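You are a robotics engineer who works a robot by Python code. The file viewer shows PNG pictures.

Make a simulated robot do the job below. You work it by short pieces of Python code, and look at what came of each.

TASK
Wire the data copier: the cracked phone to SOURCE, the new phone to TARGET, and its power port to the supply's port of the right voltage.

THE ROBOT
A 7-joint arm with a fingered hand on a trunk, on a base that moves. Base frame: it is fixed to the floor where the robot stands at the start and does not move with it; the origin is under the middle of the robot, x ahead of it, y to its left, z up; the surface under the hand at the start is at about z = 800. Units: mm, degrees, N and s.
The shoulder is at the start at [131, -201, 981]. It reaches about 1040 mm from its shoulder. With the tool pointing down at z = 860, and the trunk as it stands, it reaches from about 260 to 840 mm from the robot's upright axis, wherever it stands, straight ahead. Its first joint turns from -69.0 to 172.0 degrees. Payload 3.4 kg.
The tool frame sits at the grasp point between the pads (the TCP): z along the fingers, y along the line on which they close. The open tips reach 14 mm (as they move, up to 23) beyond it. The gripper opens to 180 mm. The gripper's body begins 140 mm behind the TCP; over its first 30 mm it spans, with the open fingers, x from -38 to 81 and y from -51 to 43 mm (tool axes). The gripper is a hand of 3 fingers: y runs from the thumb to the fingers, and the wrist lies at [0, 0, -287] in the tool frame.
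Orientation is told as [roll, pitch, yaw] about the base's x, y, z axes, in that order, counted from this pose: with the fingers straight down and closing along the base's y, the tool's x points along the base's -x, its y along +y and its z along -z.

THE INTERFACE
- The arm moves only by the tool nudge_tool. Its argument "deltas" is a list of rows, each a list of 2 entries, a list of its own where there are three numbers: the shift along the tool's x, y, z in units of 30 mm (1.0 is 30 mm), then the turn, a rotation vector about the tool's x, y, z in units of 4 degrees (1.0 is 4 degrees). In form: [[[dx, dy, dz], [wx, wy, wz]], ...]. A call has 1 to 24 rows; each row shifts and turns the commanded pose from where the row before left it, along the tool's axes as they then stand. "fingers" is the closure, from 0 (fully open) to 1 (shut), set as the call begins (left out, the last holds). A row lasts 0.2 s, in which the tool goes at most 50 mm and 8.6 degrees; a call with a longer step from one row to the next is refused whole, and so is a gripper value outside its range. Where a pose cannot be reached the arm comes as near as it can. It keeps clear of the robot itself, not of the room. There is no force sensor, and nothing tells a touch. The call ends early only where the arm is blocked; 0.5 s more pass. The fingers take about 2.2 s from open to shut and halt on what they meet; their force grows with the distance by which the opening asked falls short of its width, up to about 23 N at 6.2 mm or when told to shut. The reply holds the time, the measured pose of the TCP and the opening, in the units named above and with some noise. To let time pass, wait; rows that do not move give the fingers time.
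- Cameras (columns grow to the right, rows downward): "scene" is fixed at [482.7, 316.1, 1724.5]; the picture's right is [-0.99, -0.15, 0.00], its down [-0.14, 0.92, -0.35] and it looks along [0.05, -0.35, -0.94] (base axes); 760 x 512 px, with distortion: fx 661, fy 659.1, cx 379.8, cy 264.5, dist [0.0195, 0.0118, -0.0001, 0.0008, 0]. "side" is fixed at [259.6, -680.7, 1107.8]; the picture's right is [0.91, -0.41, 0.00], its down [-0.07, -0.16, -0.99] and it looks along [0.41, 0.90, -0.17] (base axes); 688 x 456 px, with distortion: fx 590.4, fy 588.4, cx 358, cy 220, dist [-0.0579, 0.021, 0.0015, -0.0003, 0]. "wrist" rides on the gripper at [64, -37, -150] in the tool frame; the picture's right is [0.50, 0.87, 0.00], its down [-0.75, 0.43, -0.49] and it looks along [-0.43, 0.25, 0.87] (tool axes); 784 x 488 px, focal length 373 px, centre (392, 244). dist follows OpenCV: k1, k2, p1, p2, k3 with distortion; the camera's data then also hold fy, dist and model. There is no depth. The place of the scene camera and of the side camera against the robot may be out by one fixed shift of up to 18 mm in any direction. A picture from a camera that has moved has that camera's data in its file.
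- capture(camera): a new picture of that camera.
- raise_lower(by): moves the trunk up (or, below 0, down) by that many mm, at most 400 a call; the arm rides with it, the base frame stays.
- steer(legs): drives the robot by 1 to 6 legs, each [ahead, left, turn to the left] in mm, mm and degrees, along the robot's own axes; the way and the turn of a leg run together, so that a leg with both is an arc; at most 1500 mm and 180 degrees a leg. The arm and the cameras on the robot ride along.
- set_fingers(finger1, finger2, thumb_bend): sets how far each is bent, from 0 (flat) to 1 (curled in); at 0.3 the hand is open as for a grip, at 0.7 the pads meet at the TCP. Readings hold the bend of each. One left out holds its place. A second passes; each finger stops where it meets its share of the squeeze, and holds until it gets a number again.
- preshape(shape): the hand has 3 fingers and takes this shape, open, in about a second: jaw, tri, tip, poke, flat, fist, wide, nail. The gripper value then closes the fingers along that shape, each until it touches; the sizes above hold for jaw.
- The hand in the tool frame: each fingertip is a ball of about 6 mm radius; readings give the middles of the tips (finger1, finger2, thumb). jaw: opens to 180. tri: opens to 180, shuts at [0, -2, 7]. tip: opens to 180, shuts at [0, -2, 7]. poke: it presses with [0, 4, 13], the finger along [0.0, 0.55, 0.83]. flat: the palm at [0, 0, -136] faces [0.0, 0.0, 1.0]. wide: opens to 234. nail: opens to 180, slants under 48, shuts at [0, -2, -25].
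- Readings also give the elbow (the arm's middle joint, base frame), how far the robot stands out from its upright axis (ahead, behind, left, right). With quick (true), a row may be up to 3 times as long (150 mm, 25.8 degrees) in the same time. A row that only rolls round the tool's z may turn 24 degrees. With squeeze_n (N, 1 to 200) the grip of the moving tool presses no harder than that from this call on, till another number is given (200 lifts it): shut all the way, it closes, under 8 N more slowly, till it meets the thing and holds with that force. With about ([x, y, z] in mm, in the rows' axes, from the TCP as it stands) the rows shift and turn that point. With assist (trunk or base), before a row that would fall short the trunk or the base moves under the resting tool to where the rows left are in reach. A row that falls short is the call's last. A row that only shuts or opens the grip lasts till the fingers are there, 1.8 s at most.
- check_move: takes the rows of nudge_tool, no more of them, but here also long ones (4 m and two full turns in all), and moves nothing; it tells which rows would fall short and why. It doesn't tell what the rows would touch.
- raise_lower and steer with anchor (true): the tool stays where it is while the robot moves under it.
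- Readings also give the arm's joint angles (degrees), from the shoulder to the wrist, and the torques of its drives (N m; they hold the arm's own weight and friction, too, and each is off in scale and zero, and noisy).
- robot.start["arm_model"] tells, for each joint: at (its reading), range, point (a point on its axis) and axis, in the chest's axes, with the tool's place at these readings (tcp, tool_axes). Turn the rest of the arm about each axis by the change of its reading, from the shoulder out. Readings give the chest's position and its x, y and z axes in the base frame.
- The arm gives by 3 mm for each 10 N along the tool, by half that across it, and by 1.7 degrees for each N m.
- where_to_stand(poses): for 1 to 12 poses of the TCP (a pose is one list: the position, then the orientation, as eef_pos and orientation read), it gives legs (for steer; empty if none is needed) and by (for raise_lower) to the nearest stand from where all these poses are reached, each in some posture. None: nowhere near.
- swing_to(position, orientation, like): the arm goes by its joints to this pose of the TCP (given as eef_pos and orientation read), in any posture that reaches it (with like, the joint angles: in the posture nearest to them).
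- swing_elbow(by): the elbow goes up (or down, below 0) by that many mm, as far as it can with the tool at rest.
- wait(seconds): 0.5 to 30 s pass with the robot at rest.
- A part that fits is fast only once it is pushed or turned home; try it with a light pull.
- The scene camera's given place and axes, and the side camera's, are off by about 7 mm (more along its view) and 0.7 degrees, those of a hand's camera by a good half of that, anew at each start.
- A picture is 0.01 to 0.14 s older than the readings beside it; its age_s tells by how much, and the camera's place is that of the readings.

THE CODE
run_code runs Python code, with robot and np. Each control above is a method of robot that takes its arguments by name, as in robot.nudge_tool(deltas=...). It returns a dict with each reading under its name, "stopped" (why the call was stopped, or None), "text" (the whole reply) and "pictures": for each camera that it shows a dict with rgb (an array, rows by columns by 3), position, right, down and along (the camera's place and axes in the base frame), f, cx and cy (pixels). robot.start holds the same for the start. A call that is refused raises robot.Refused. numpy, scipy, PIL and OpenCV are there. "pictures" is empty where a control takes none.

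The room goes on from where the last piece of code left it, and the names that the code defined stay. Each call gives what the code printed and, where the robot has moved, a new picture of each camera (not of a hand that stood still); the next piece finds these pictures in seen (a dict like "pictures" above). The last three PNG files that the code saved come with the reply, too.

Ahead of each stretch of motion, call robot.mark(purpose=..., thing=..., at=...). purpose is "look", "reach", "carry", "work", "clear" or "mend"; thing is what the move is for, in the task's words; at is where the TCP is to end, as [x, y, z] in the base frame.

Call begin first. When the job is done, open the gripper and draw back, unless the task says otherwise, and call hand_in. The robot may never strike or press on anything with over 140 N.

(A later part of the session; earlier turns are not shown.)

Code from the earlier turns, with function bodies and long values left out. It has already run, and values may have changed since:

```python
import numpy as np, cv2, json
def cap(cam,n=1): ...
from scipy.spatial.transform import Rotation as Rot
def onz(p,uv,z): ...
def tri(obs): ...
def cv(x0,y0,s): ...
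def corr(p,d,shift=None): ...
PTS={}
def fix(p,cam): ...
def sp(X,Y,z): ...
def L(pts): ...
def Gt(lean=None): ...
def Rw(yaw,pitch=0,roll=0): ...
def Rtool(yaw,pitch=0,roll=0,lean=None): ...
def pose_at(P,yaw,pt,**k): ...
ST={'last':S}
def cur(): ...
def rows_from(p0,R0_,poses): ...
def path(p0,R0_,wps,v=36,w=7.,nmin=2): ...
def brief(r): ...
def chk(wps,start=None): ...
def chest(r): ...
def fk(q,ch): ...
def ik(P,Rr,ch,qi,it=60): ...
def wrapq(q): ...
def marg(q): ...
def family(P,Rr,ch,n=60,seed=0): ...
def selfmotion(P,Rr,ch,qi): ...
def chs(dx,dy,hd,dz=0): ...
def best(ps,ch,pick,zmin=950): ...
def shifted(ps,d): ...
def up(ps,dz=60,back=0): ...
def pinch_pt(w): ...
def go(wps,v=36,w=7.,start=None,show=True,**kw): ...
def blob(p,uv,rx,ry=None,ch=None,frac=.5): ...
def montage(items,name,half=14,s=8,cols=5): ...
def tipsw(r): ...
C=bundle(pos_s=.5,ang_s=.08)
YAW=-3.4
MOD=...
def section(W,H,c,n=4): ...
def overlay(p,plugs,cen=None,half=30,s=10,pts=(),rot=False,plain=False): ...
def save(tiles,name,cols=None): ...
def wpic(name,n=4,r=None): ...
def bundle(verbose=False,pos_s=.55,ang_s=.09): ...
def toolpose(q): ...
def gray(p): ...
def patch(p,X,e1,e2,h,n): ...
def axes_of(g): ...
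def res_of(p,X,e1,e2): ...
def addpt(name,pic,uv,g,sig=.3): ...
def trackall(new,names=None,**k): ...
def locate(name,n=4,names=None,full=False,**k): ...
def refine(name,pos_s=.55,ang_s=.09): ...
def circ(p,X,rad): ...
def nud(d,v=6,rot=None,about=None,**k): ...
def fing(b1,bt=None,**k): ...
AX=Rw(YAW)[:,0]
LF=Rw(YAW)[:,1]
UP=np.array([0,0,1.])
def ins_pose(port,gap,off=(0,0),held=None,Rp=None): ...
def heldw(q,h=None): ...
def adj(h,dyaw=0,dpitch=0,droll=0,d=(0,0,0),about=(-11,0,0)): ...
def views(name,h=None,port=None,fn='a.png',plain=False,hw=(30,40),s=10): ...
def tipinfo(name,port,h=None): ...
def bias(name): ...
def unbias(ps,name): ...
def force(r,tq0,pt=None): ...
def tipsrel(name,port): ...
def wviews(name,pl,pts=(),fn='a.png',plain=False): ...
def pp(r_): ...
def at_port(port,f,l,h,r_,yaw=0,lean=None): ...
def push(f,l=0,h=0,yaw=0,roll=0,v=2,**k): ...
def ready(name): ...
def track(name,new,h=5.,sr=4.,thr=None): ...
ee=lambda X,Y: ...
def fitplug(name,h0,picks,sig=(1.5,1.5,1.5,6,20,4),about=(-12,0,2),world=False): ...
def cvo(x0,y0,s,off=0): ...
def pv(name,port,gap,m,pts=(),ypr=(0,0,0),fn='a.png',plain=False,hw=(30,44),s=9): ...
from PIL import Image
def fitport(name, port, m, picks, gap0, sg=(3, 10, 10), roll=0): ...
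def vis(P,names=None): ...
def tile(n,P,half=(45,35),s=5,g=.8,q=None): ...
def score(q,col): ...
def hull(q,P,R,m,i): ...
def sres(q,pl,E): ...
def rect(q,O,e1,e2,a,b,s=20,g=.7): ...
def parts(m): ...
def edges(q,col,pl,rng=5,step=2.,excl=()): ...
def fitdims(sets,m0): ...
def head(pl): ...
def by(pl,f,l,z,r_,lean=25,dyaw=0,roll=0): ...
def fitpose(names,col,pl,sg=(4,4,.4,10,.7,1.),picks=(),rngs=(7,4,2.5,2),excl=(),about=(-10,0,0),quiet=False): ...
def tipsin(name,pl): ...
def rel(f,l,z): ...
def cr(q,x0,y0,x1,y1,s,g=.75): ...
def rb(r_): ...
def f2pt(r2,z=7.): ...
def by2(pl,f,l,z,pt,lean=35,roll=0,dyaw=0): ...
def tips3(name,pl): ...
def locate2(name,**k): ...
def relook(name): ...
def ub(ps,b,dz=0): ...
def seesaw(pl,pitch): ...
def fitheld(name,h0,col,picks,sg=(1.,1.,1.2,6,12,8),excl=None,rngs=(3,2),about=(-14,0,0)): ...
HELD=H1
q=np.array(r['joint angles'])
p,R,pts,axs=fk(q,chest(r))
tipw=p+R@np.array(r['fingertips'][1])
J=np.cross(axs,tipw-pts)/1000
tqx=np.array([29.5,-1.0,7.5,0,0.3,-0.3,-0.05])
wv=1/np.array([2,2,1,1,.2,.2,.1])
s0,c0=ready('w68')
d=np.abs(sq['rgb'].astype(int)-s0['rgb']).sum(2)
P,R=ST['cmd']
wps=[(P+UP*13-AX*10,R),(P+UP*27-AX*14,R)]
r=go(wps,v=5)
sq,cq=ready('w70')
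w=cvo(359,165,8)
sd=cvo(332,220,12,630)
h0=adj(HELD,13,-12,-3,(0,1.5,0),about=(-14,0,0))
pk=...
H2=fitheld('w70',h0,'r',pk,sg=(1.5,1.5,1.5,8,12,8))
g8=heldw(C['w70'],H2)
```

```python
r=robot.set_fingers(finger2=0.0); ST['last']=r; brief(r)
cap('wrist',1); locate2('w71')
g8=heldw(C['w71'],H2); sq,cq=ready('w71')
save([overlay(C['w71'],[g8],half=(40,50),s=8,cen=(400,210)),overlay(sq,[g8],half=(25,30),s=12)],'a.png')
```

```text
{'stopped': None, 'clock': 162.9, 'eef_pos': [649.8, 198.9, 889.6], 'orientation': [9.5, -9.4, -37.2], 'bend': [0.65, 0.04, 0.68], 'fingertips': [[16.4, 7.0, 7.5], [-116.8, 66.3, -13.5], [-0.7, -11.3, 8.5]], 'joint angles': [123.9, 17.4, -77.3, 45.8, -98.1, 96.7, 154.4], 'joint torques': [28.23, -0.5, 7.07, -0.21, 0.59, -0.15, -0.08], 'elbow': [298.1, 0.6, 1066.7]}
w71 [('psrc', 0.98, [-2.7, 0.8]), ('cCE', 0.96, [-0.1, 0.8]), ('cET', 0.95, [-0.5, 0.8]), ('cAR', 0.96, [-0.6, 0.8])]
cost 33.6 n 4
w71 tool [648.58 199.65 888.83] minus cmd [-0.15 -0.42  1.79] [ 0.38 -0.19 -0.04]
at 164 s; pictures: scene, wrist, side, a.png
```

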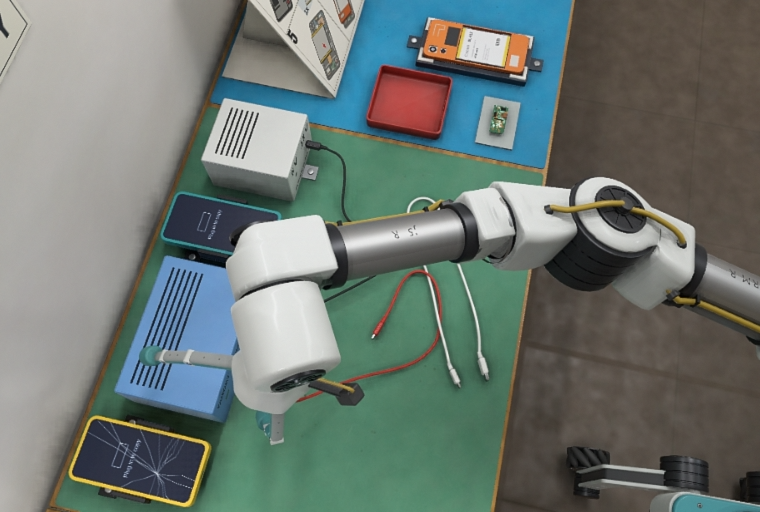

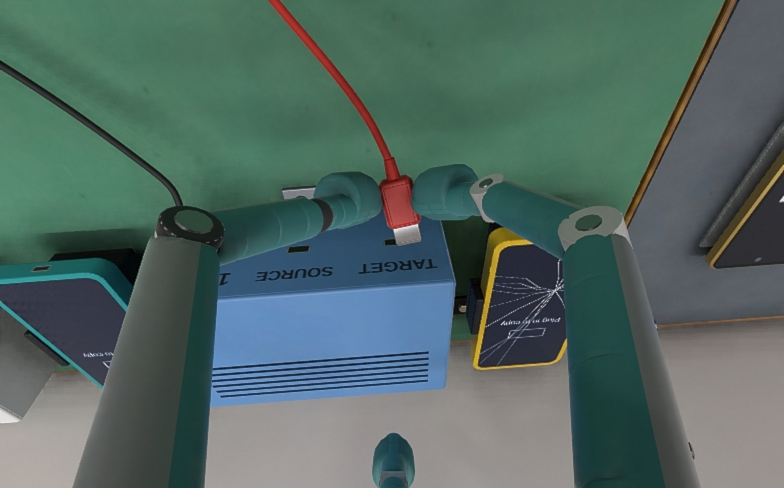

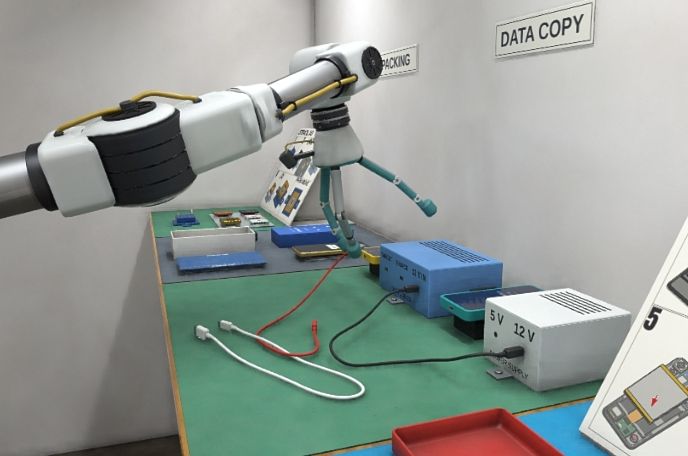

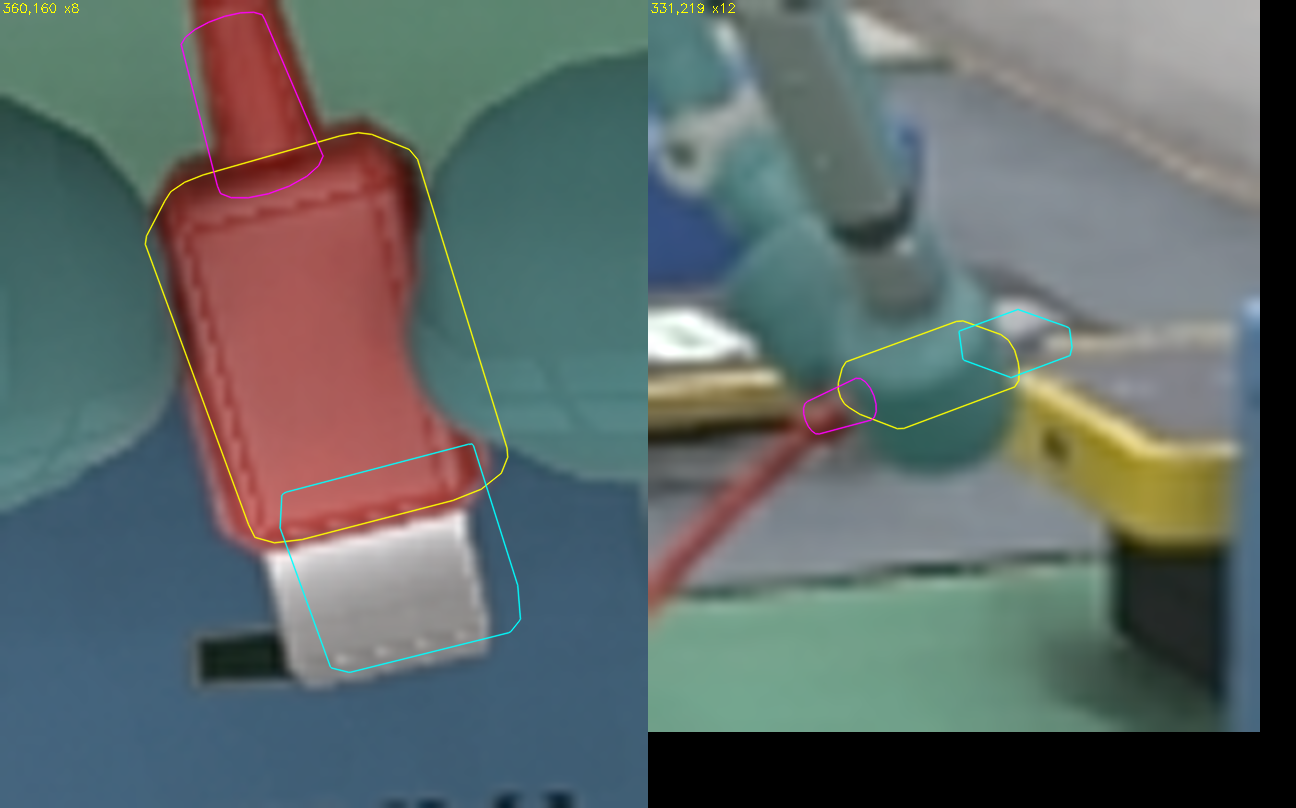

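```python
w=cvo(360,160,8); sd=cvo(331,219,12,648)
h0=adj(H2,-4,-6,0,(0,-.5,0),about=(-14,0,0))
pk=[('w71',(11,-5.7,1.7),w(303,686),.7),('w71',(11,5.7,1.7),w(490,652),.7),('w71',(0,-4.6,4),w(270,551),.7),('w71',(0,4.6,4),w(450,513),.7),('w71',(-20.2,0,3.2),w(275,183),.7),(sq,(6,0,2.25),sd(1018,318),1.),(sq,(-29.5,0,0),sd(808,425),1.)]
H3=fitheld('w71',h0,'r',pk,sg=(1.5,1.5,1.2,8,12,8)); tipinfo('w71','ptgt',H3)
HELD=H3
ypr=Rot.from_matrix(Rw(YAW).T@heldw(C['w71'])[1]).as_euler('ZYX',degrees=True)
b=bias('w71')
pre=ins_pose('ptgt',9,off=(0,1.0),Rp=Rw(YAW,ypr[1]+1.5,0)); pre=(pre[0]+b[0]*[1,1,1],b[1]@pre[1])
print('hand',Rot.from_matrix(Rw(YAW).T@pre[1]@Gt(0)).as_euler('ZYX',degrees=True),'finger2 tip',pre[0]+pre[1]@np.array(ST['last']['fingertips'][1]))
f2z=(pre[0]+pre[1]@np.array(ST['last']['fingertips'][1]))[2]
chk([pre],ST['cmd'])
```

```text
dx [-0.66  0.21  0.16 -0.27  0.04 -1.19] P [655.24 204.82 881.28] ypr [  6.83 -16.19   1.62] n [18] rms [0.56] picks [-0.2  0.6 -0.4  0.1  1.2 -2.1 -3.2 -1.  -0.3  1.3 -0.1 -0.2  0.1  0.1] sd [0.54 0.21 0.74 1.08 1.78 2.98]
tips in plug [[-12.3, 12.1, 1.9], [-12.5, -12.9, 1.4]]
tip: gap 38.40 left 5.84 up 43.82 ypr [ 10.23 -16.19   1.62]
hand [-13.55 -11.59   1.23] finger2 tip [799.87 157.17 884.98]
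every row is in reach
fingertips at the last pose, as now bent (base frame): [[675.0, 211.0, 838.0], [803.0, 157.0, 889.0], [670.0, 187.0, 837.0]]
at 164 s; pictures: scene, wrist, side
```

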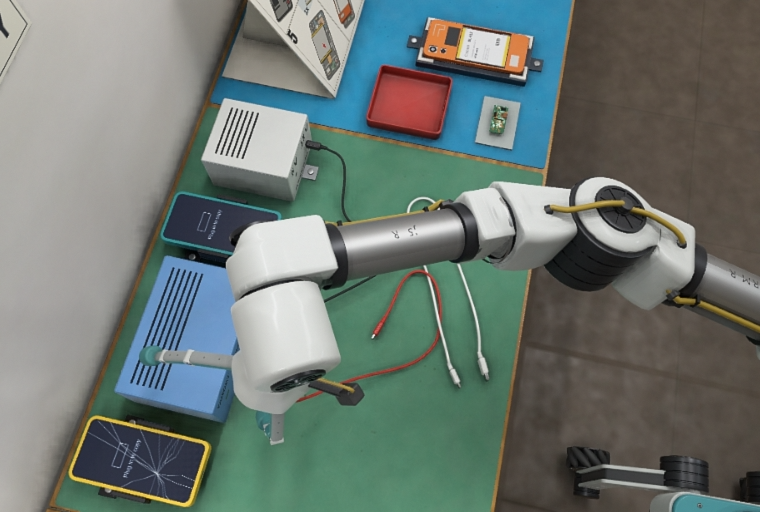

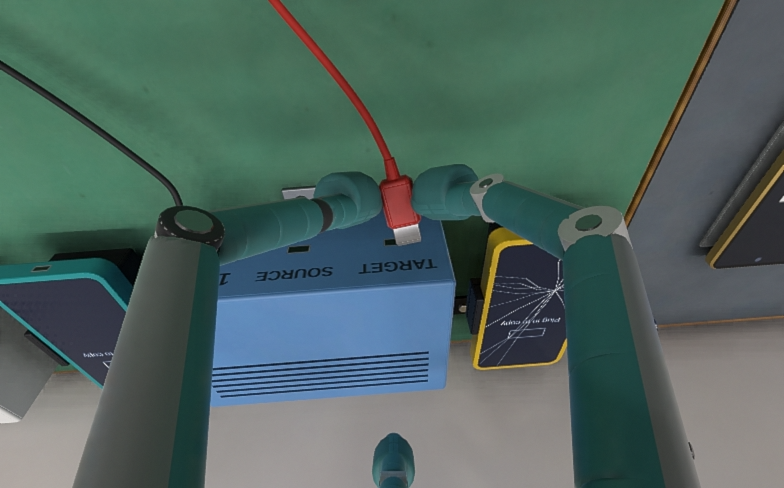

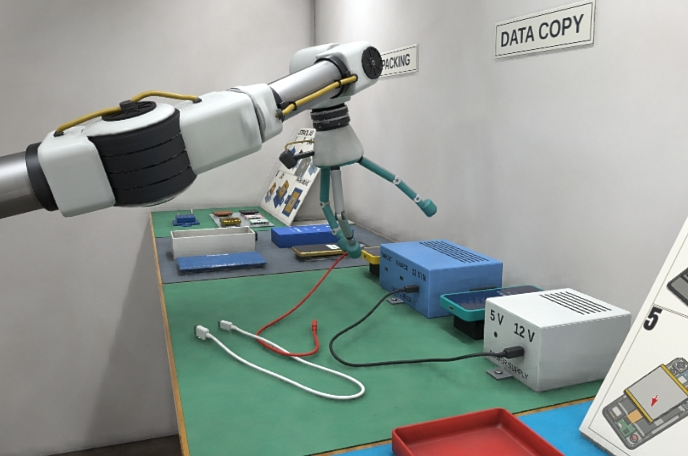

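```python
pre=ins_pose('ptgt',8,off=(0,1.5),Rp=Rw(YAW,ypr[1]-0.3,0)); pre=(pre[0]+b[0],b[1]@pre[1])
print('finger2 tip',pre[0]+pre[1]@np.array(ST['last']['fingertips'][1]))
robot.mark(purpose='carry',thing='red data cable, big plug to TARGET',at=pre[0].tolist())
r=go([pre],v=11,w=4)
locate2('w72'); tipinfo('w72','ptgt')
g8=heldw(C['w72']); sq,cq=ready('w72')
save([overlay(C['w72'],[g8],half=(40,50),s=8,cen=(400,212),pts=[PTS['ptgt']]),overlay(sq,[g8],half=(25,30),s=12,pts=[PTS['ptgt']])],'a.png')
```

```text
finger2 tip [799.4  157.22 888.82]
rows 7 err [-0.03 -1.8   1.47] [ 0.09  0.2  -0.12]
{'stopped': None, 'clock': 165.4, 'eef_pos': [677.8, 194.1, 846.2], 'orientation': [8.1, -10.5, -47.7], 'bend': [0.65, 0.0, 0.69], 'fingertips': [[16.3, 8.6, 5.4], [-118.9, 68.3, -16.1], [-0.1, -10.9, 7.5]], 'joint angles': [121.9, 12.6, -79.9, 37.5, -101.7, 93.8, 160.9], 'joint torques': [28.99, -0.6, 6.29, -0.2, 0.49, -0.2, -0.08], 'elbow': [307.0, 31.8, 1049.3]}
w72 [('psrc', 0.99, [-3.4, -0.9]), ('ptgt', 0.98, [-2.0, -0.9]), ('cCE', 0.96, [-0.8, -0.9]), ('cET', 0.97, [-0.8, -0.7]), ('cAR', 0.98, [-0.8, -0.6])]
cost 60.0 n 5
w72 tool [676.95 195.77 846.21] minus cmd [-0.87 -0.12  1.47] [ 0.25  0.14 -0.01]
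tip: gap 8.76 left 0.25 up 1.07 ypr [  0.07 -16.18  -0.15]
at 165 s; pictures: scene, wrist, side, a.png
```

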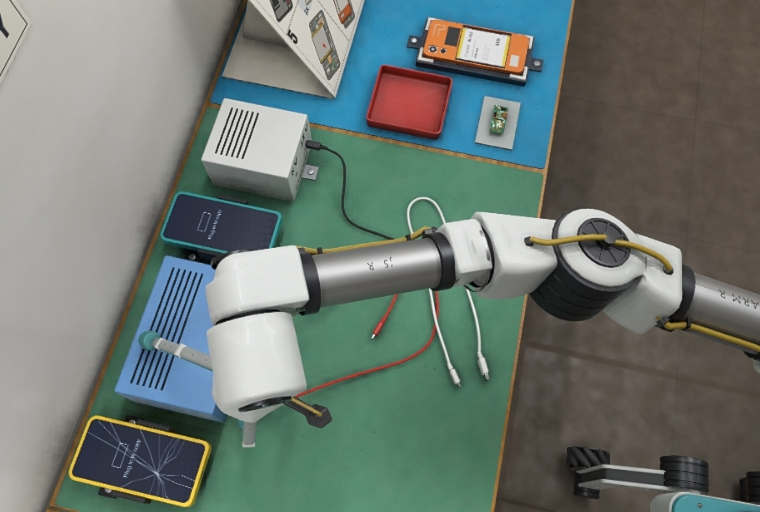

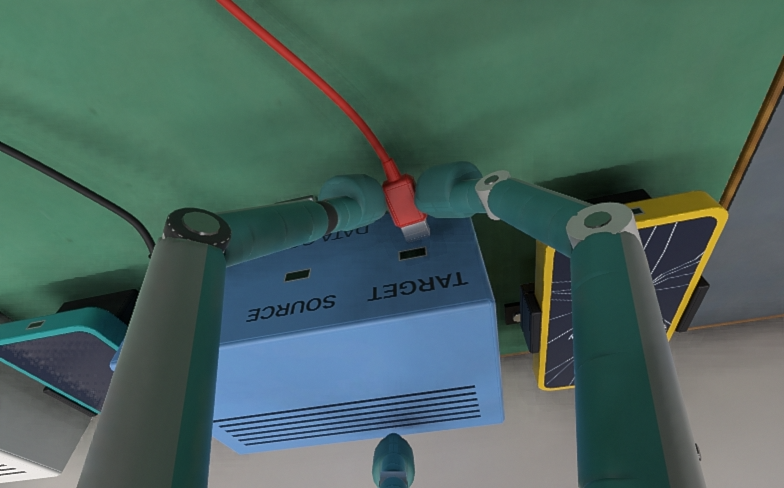

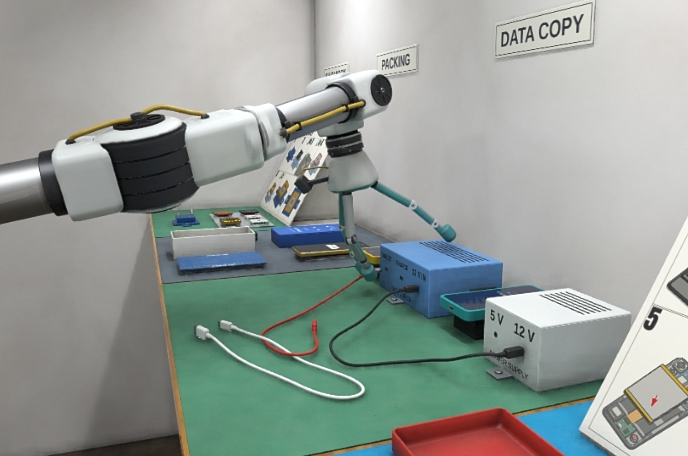

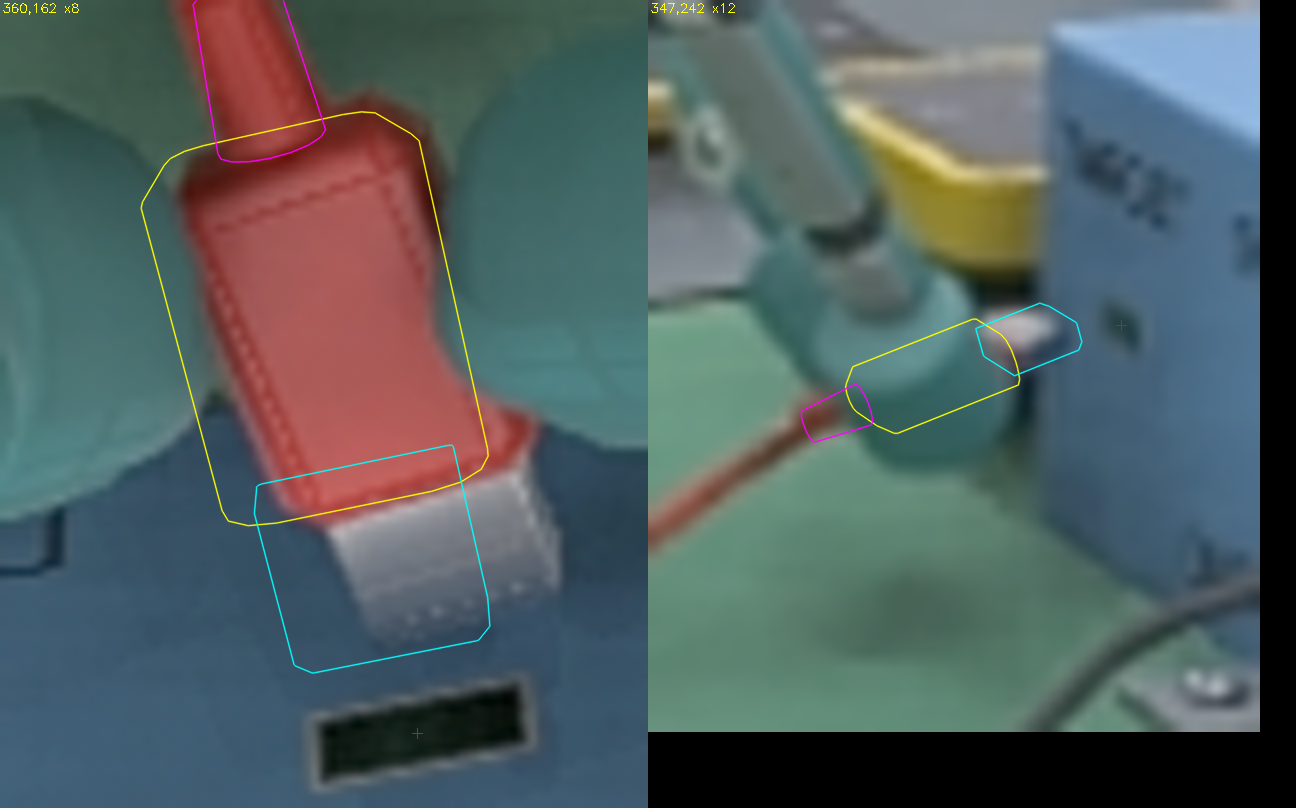

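```python
w=cvo(360,162,8); sd=cvo(347,242,12,648)
h0=adj(H3,8,8,0,(0,1.5,0),about=(-14,0,0))
pk=[('w72',(11,-5.7,1.7),w(380,645),.8),('w72',(11,5.7,1.7),w(562,587),.8),('w72',(0,-4.6,4),w(328,526),.7),('w72',(0,4.6,4),w(498,471),.7),('w72',(-20.2,0,3.2),w(285,172),.7),(sq,(5,0,2.25),sd(1022,326),1.),(sq,(-29.5,0,0),sd(808,418),1.)]
H4=fitheld('w72',h0,'r',pk,sg=(1.5,1.5,1.2,8,12,8),excl=[np.array([368,202,23]),np.array([432,197,23])]); tipinfo('w72','ptgt',H4)
g8=heldw(C['w72'],H4)
def slot(port,a=(6.55,2.7)): return [PTS[port]+LF*a[0]*i+UP*a[1]*j for i in (-1,1) for j in (-1,1)]
save([overlay(C['w72'],[g8],half=(40,50),s=8,cen=(400,212),pts=slot('ptgt')),overlay(sq,[g8],half=(25,30),s=12,pts=[PTS['ptgt']])],'a.png')
```

```text
dx [-0.18 -0.09  0.09  0.29 -2.84  1.25] P [684.64 202.71 837.34] ypr [  4.76 -10.84  -1.12] n [19] rms [0.36] picks [ 0.4  0.4 -0.2  0.5  1.3 -2.3 -2.4 -1.3 -0.4  1.5 -0.7  0.3  0.1 -0. ] sd [0.51 0.21 0.73 0.91 1.67 3.15]
tips in plug [[-9.7, 11.4, 4.0], [-14.6, -13.6, 2.6]]
tip: gap 8.63 left 5.12 up -1.13 ypr [  8.16 -10.84  -1.12]
at 165 s; pictures: a.png
```

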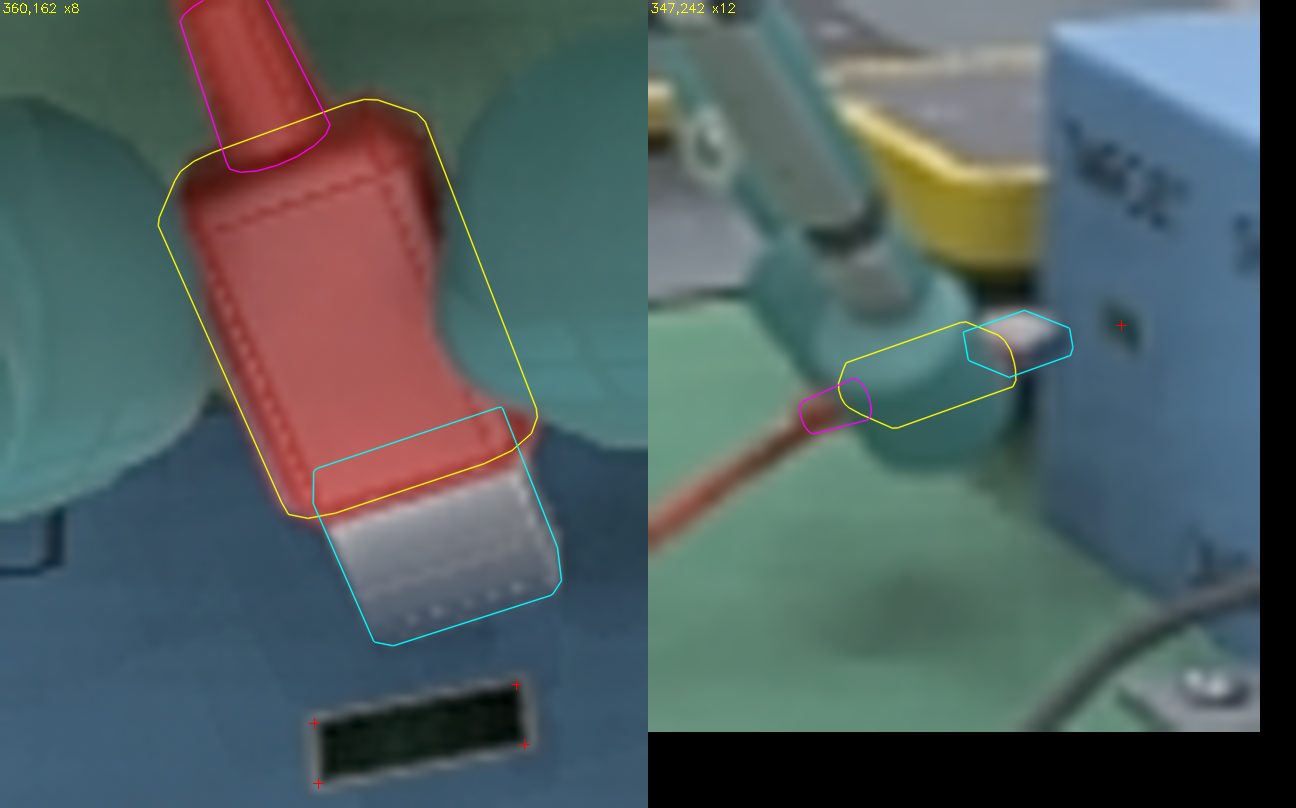

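```python
def shiftmodel(h,d,m): return (h[0]+h[1][:,0]*d,h[1],m)
MOD['A']=dict(MOD['A'],L=22.0,sl=10.3); HELD=shiftmodel(H4,0.9,MOD['A'])
b=bias('w72')
pre=ins_pose('ptgt',2.2,off=(0.25,0.),Rp=Rw(YAW,-9.5,0)); pre=(pre[0]+b[0]+UP*0.4,b[1]@pre[1])
print('finger2 tip',pre[0]+pre[1]@np.array(ST['last']['fingertips'][1]),'hand',Rot.from_matrix(Rw(YAW).T@pre[1]@Gt(0)).as_euler('ZYX',degrees=True))
r=go([pre],v=5,w=3.5)
locate2('w73'); tipinfo('w73','ptgt')
g8=heldw(C['w73']); sq,cq=ready('w73')
save([overlay(C['w73'],[g8],half=(36,46),s=9,cen=(406,212),pts=slot('ptgt')),overlay(sq,[g8],half=(22,24),s=15,pts=[PTS['ptgt']])],'a.png')
```

```text
finger2 tip [801.41 136.72 890.18] hand [-21.72 -11.72   2.24]
rows 5 err [ 0.6  -1.57  2.51] [ 0.19 -0.07 -0.27]
{'stopped': None, 'clock': 166.7, 'eef_pos': [683.8, 191.6, 849.1], 'orientation': [8.0, -8.9, -55.8], 'bend': [0.65, 0.0, 0.69], 'fingertips': [[16.3, 8.6, 5.4], [-118.9, 68.3, -16.1], [-0.1, -10.9, 7.5]], 'joint angles': [122.5, 9.7, -79.9, 31.0, -102.0, 94.6, 165.4], 'joint torques': [30.06, -0.54, 5.8, -0.11, 0.53, -0.12, 0.02], 'elbow': [308.1, 48.3, 1054.9]}
w73 [('psrc', 0.98, [-2.9, 0.9]), ('c12', 0.85, [0.2, 0.7]), ('cCE', 0.95, [-0.2, 0.9]), ('cET', 0.97, [-0.6, 1.1]), ('cAR', 0.98, [-0.7, 1.2])]
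cost 51.3 n 5
w73 tool [682.18 192.53 848.6 ] minus cmd [-1.02 -0.64  2.01] [ 0.2  -0.   -0.13]
tip: gap 2.29 left -0.32 up 0.99 ypr [-0.11 -9.64 -0.03]
at 167 s; pictures: scene, wrist, side, a.png
```

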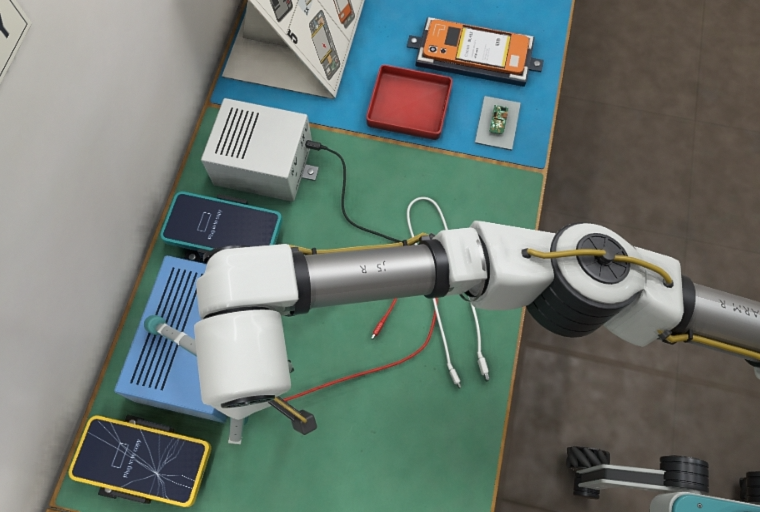

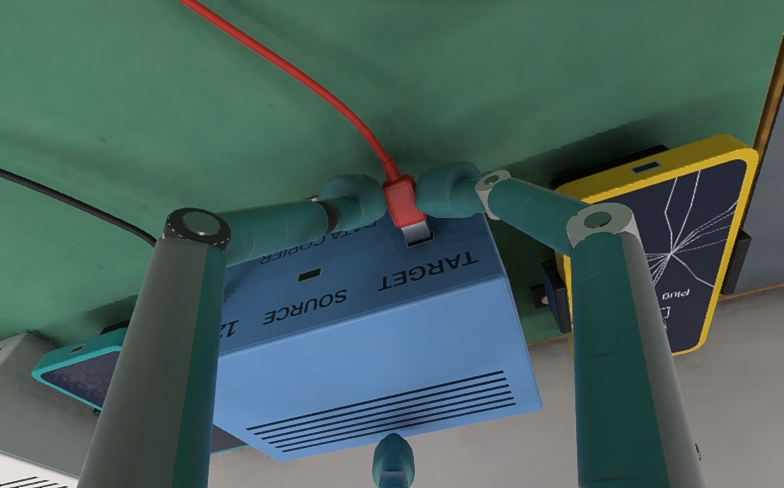

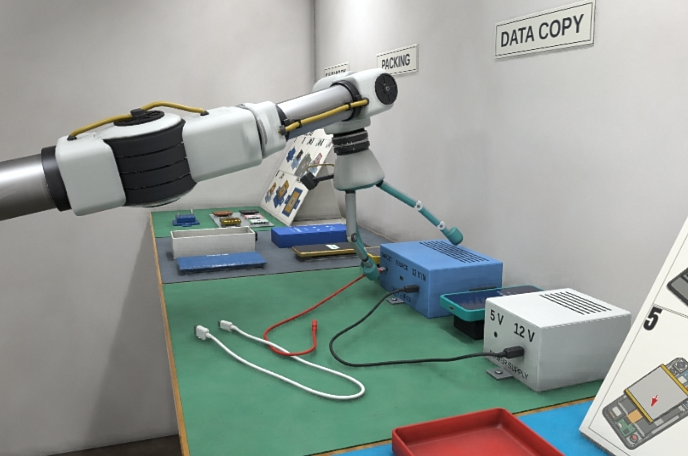

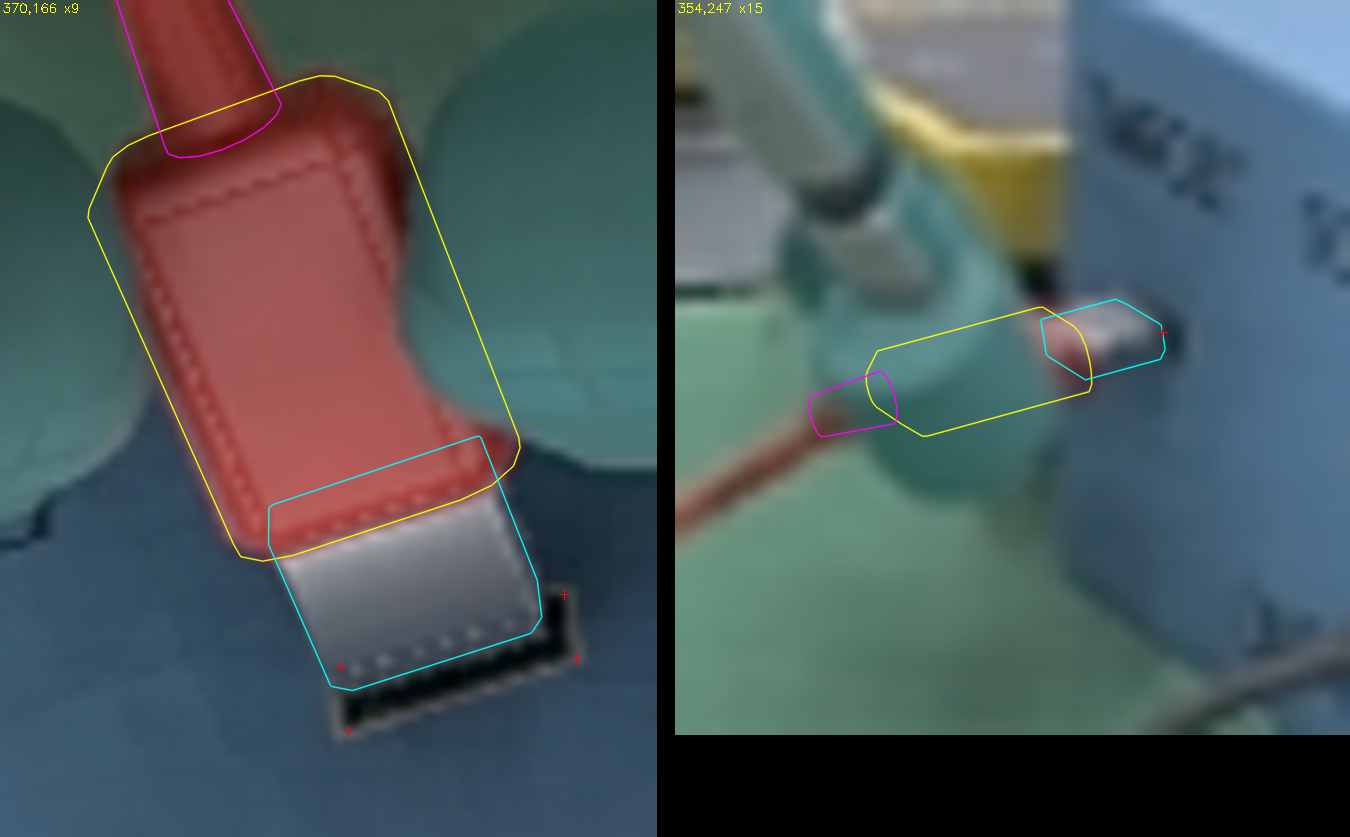

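```python
locate2('w74'); tipinfo('w74','ptgt'); tipsrel('w74','ptgt')
wviews('w74',heldw(C['w74']),pts=slot('ptgt'),fn='a.png')
wviews('w74',heldw(C['w74']),pts=slot('ptgt'),fn='b.png',plain=True)
sq,cq=ready('w74')
Image.fromarray(np.vstack([np.hstack([C['w74']['rgb'],np.zeros((488,688+760-784,3),np.uint8)]),np.hstack([np.pad(sq['rgb'],((0,56),(0,0),(0,0))),cq['rgb']])])).save('c.png')
brief(ST['last'])
```

```text
w74 [('psrc', 0.98, [-2.9, 0.9]), ('c12', 0.85, [0.2, 0.7]), ('cCE', 0.95, [-0.2, 0.9]), ('cET', 0.97, [-0.6, 1.1]), ('cAR', 0.97, [-0.7, 1.2])]
cost 51.4 n 5
w74 tool [682.18 192.53 848.6 ] minus cmd [-1.02 -0.64  2.01] [ 0.21 -0.   -0.13]
tip: gap 2.29 left -0.32 up 0.98 ypr [-0.11 -9.64 -0.03]
tips rel port [[-23.5, 11.1, 1.4], [-28.2, -13.9, -0.8]]
{'stopped': None, 'clock': 166.7, 'eef_pos': [683.8, 191.6, 849.1], 'orientation': [8.0, -8.9, -55.8], 'bend': [0.65, 0.0, 0.69], 'fingertips': [[16.3, 8.6, 5.4], [-118.9, 68.3, -16.1], [-0.1, -10.9, 7.5]], 'joint angles': [122.5, 9.7, -79.9, 31.0, -102.0, 94.6, 165.4], 'joint torques': [30.06, -0.54, 5.8, -0.11, 0.53, -0.12, 0.02], 'elbow': [308.1, 48.3, 1054.9]}
at 167 s; pictures: a.png, b.png, c.png
```

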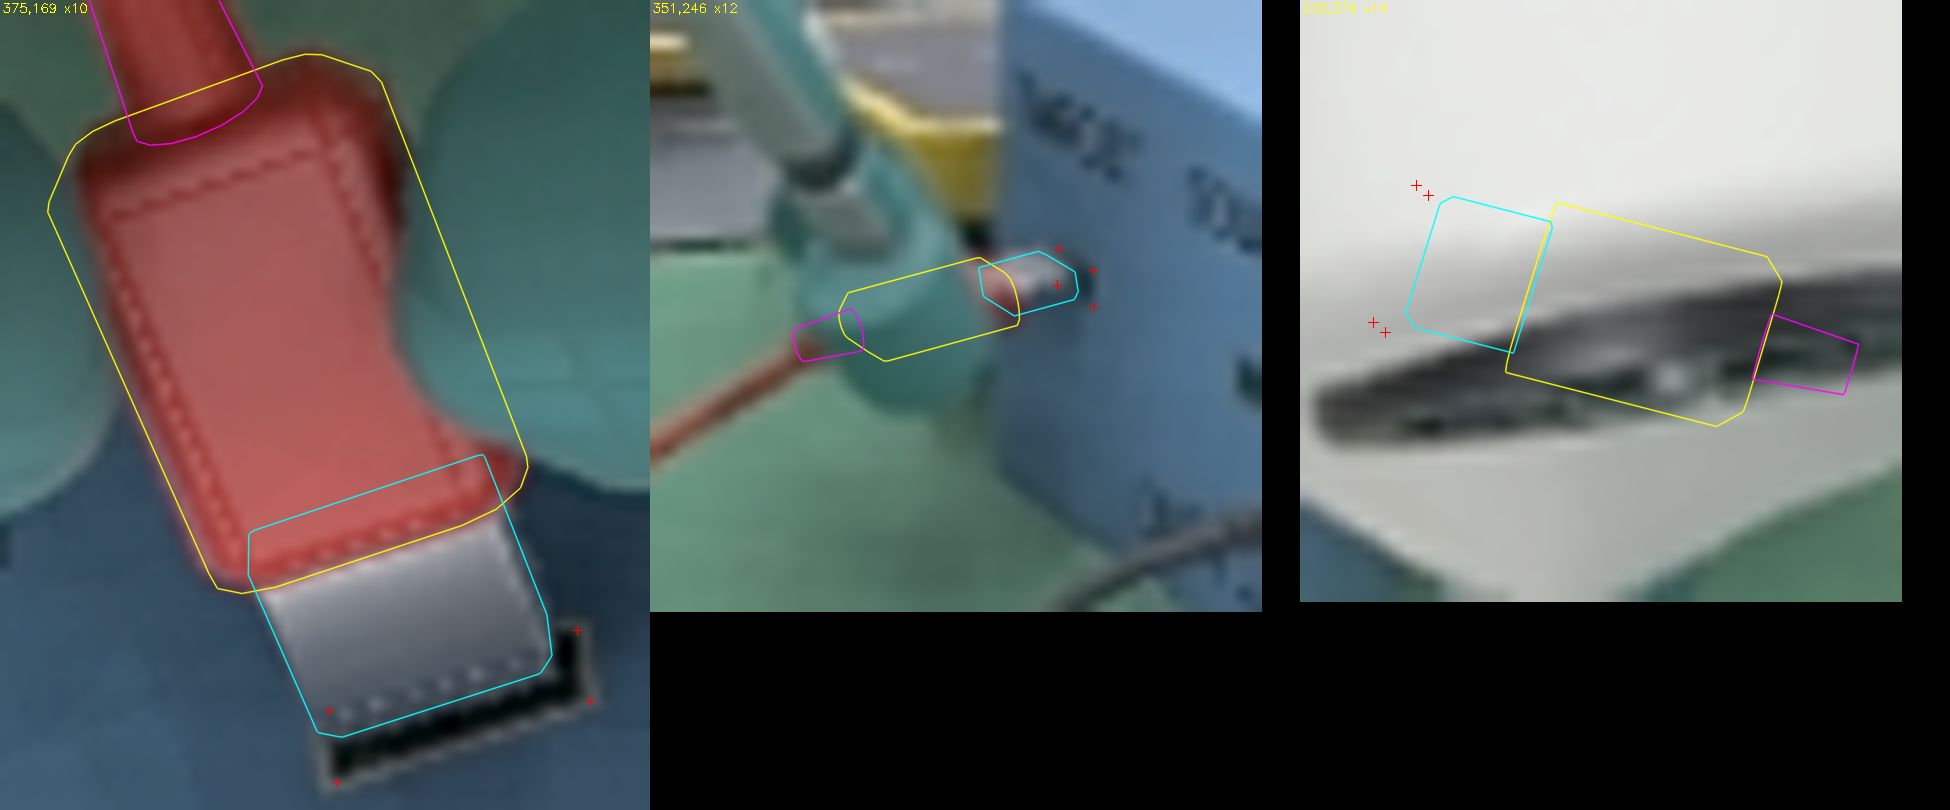

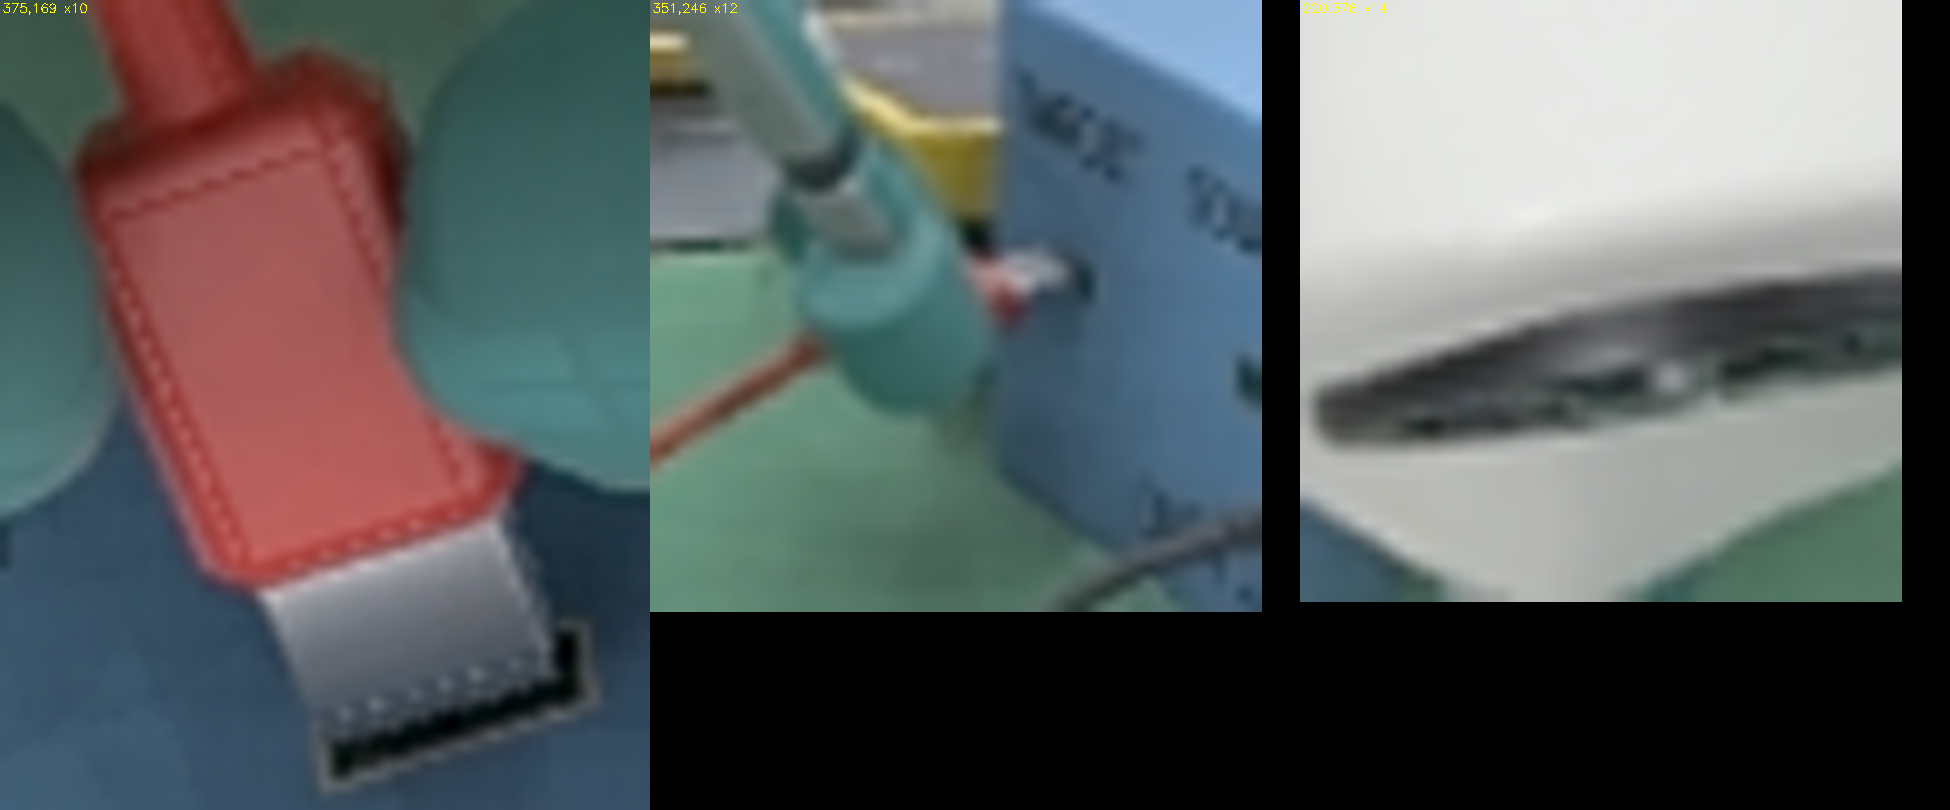

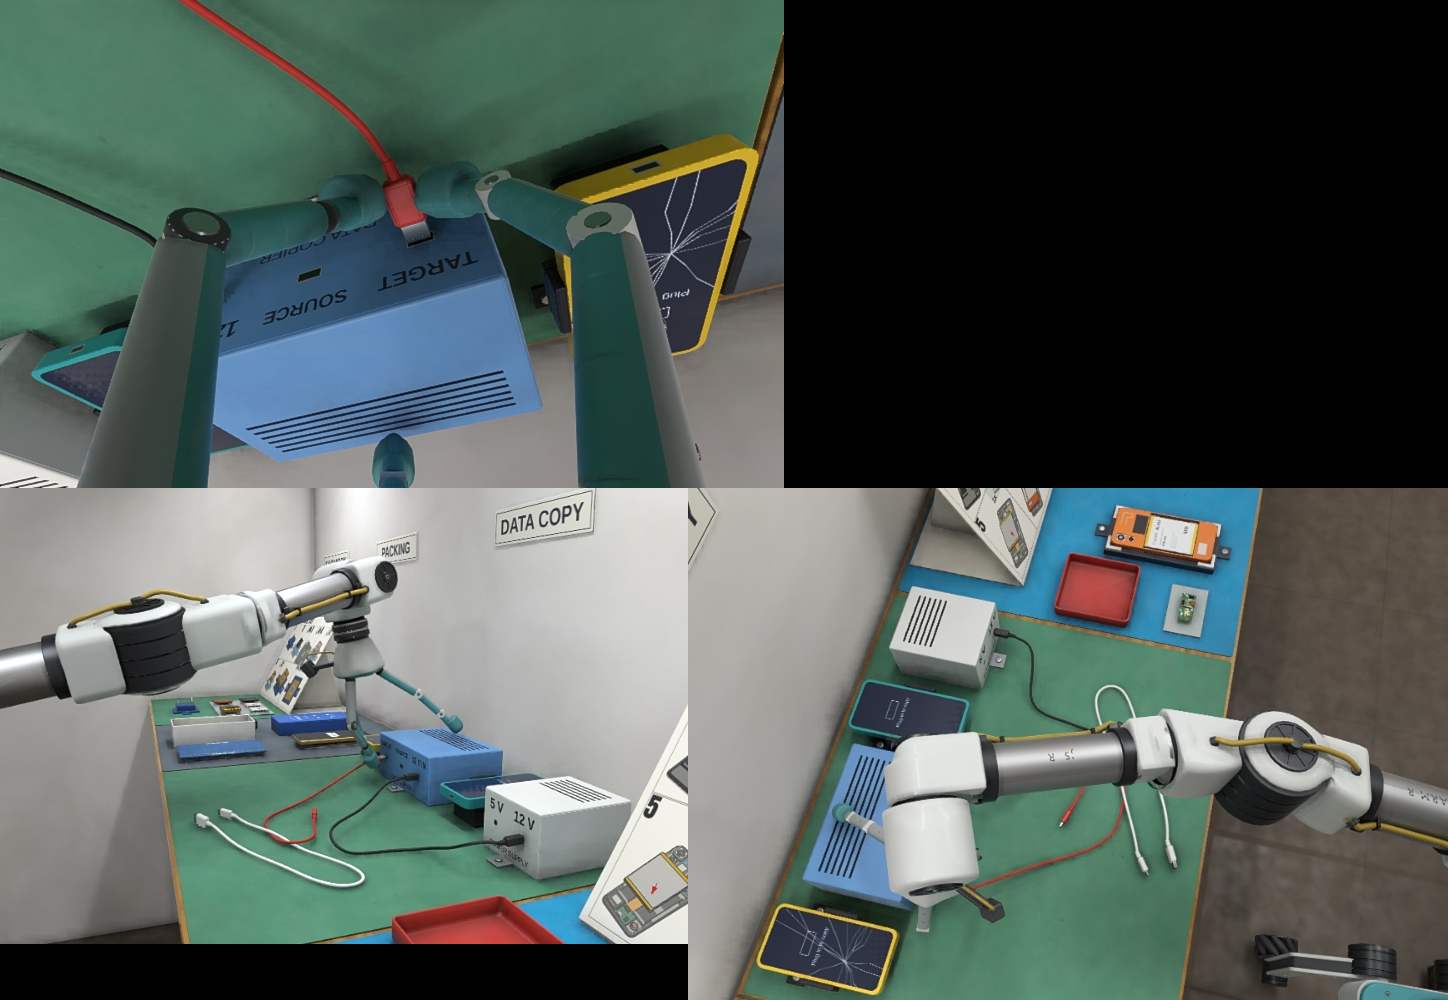

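```python
tq0=np.array(ST['last']['joint torques'])
robot.mark(purpose='work',thing='red cable big plug into TARGET',at=(ST['cmd'][0]+AX*12).tolist())
r=push(1.8,0.3,-0.9,v=2,show=False)
print(force(r,tq0))
locate2('w75'); tipinfo('w75','ptgt'); tipsrel('w75','ptgt')
wviews('w75',heldw(C['w75']),pts=slot('ptgt'),fn='a.png')
wviews('w75',heldw(C['w75']),pts=slot('ptgt'),fn='b.png',plain=True)
```

```text
rows 3 err [ 0.89 -0.36  1.71] [ 0.19 -0.07 -0.27]
[0.24 0.03 0.09]
w75 [('psrc', 0.98, [-1.9, 1.1]), ('cCE', 0.96, [0.8, 0.9]), ('cET', 0.98, [0.1, 1.2]), ('cAR', 0.97, [-0.2, 1.3])]
cost 44.4 n 4
w75 tool [684.73 193.2  847.11] minus cmd [-0.28 -0.16  1.42] [ 0.28 -0.05 -0.25]
tip: gap -0.24 left 0.47 up -0.49 ypr [-0.25 -9.69  0.04]
tips rel port [[-21.0, 12.0, -0.1], [-25.7, -13.0, -2.3]]
at 168 s; pictures: scene, wrist, side, a.png, b.png
```

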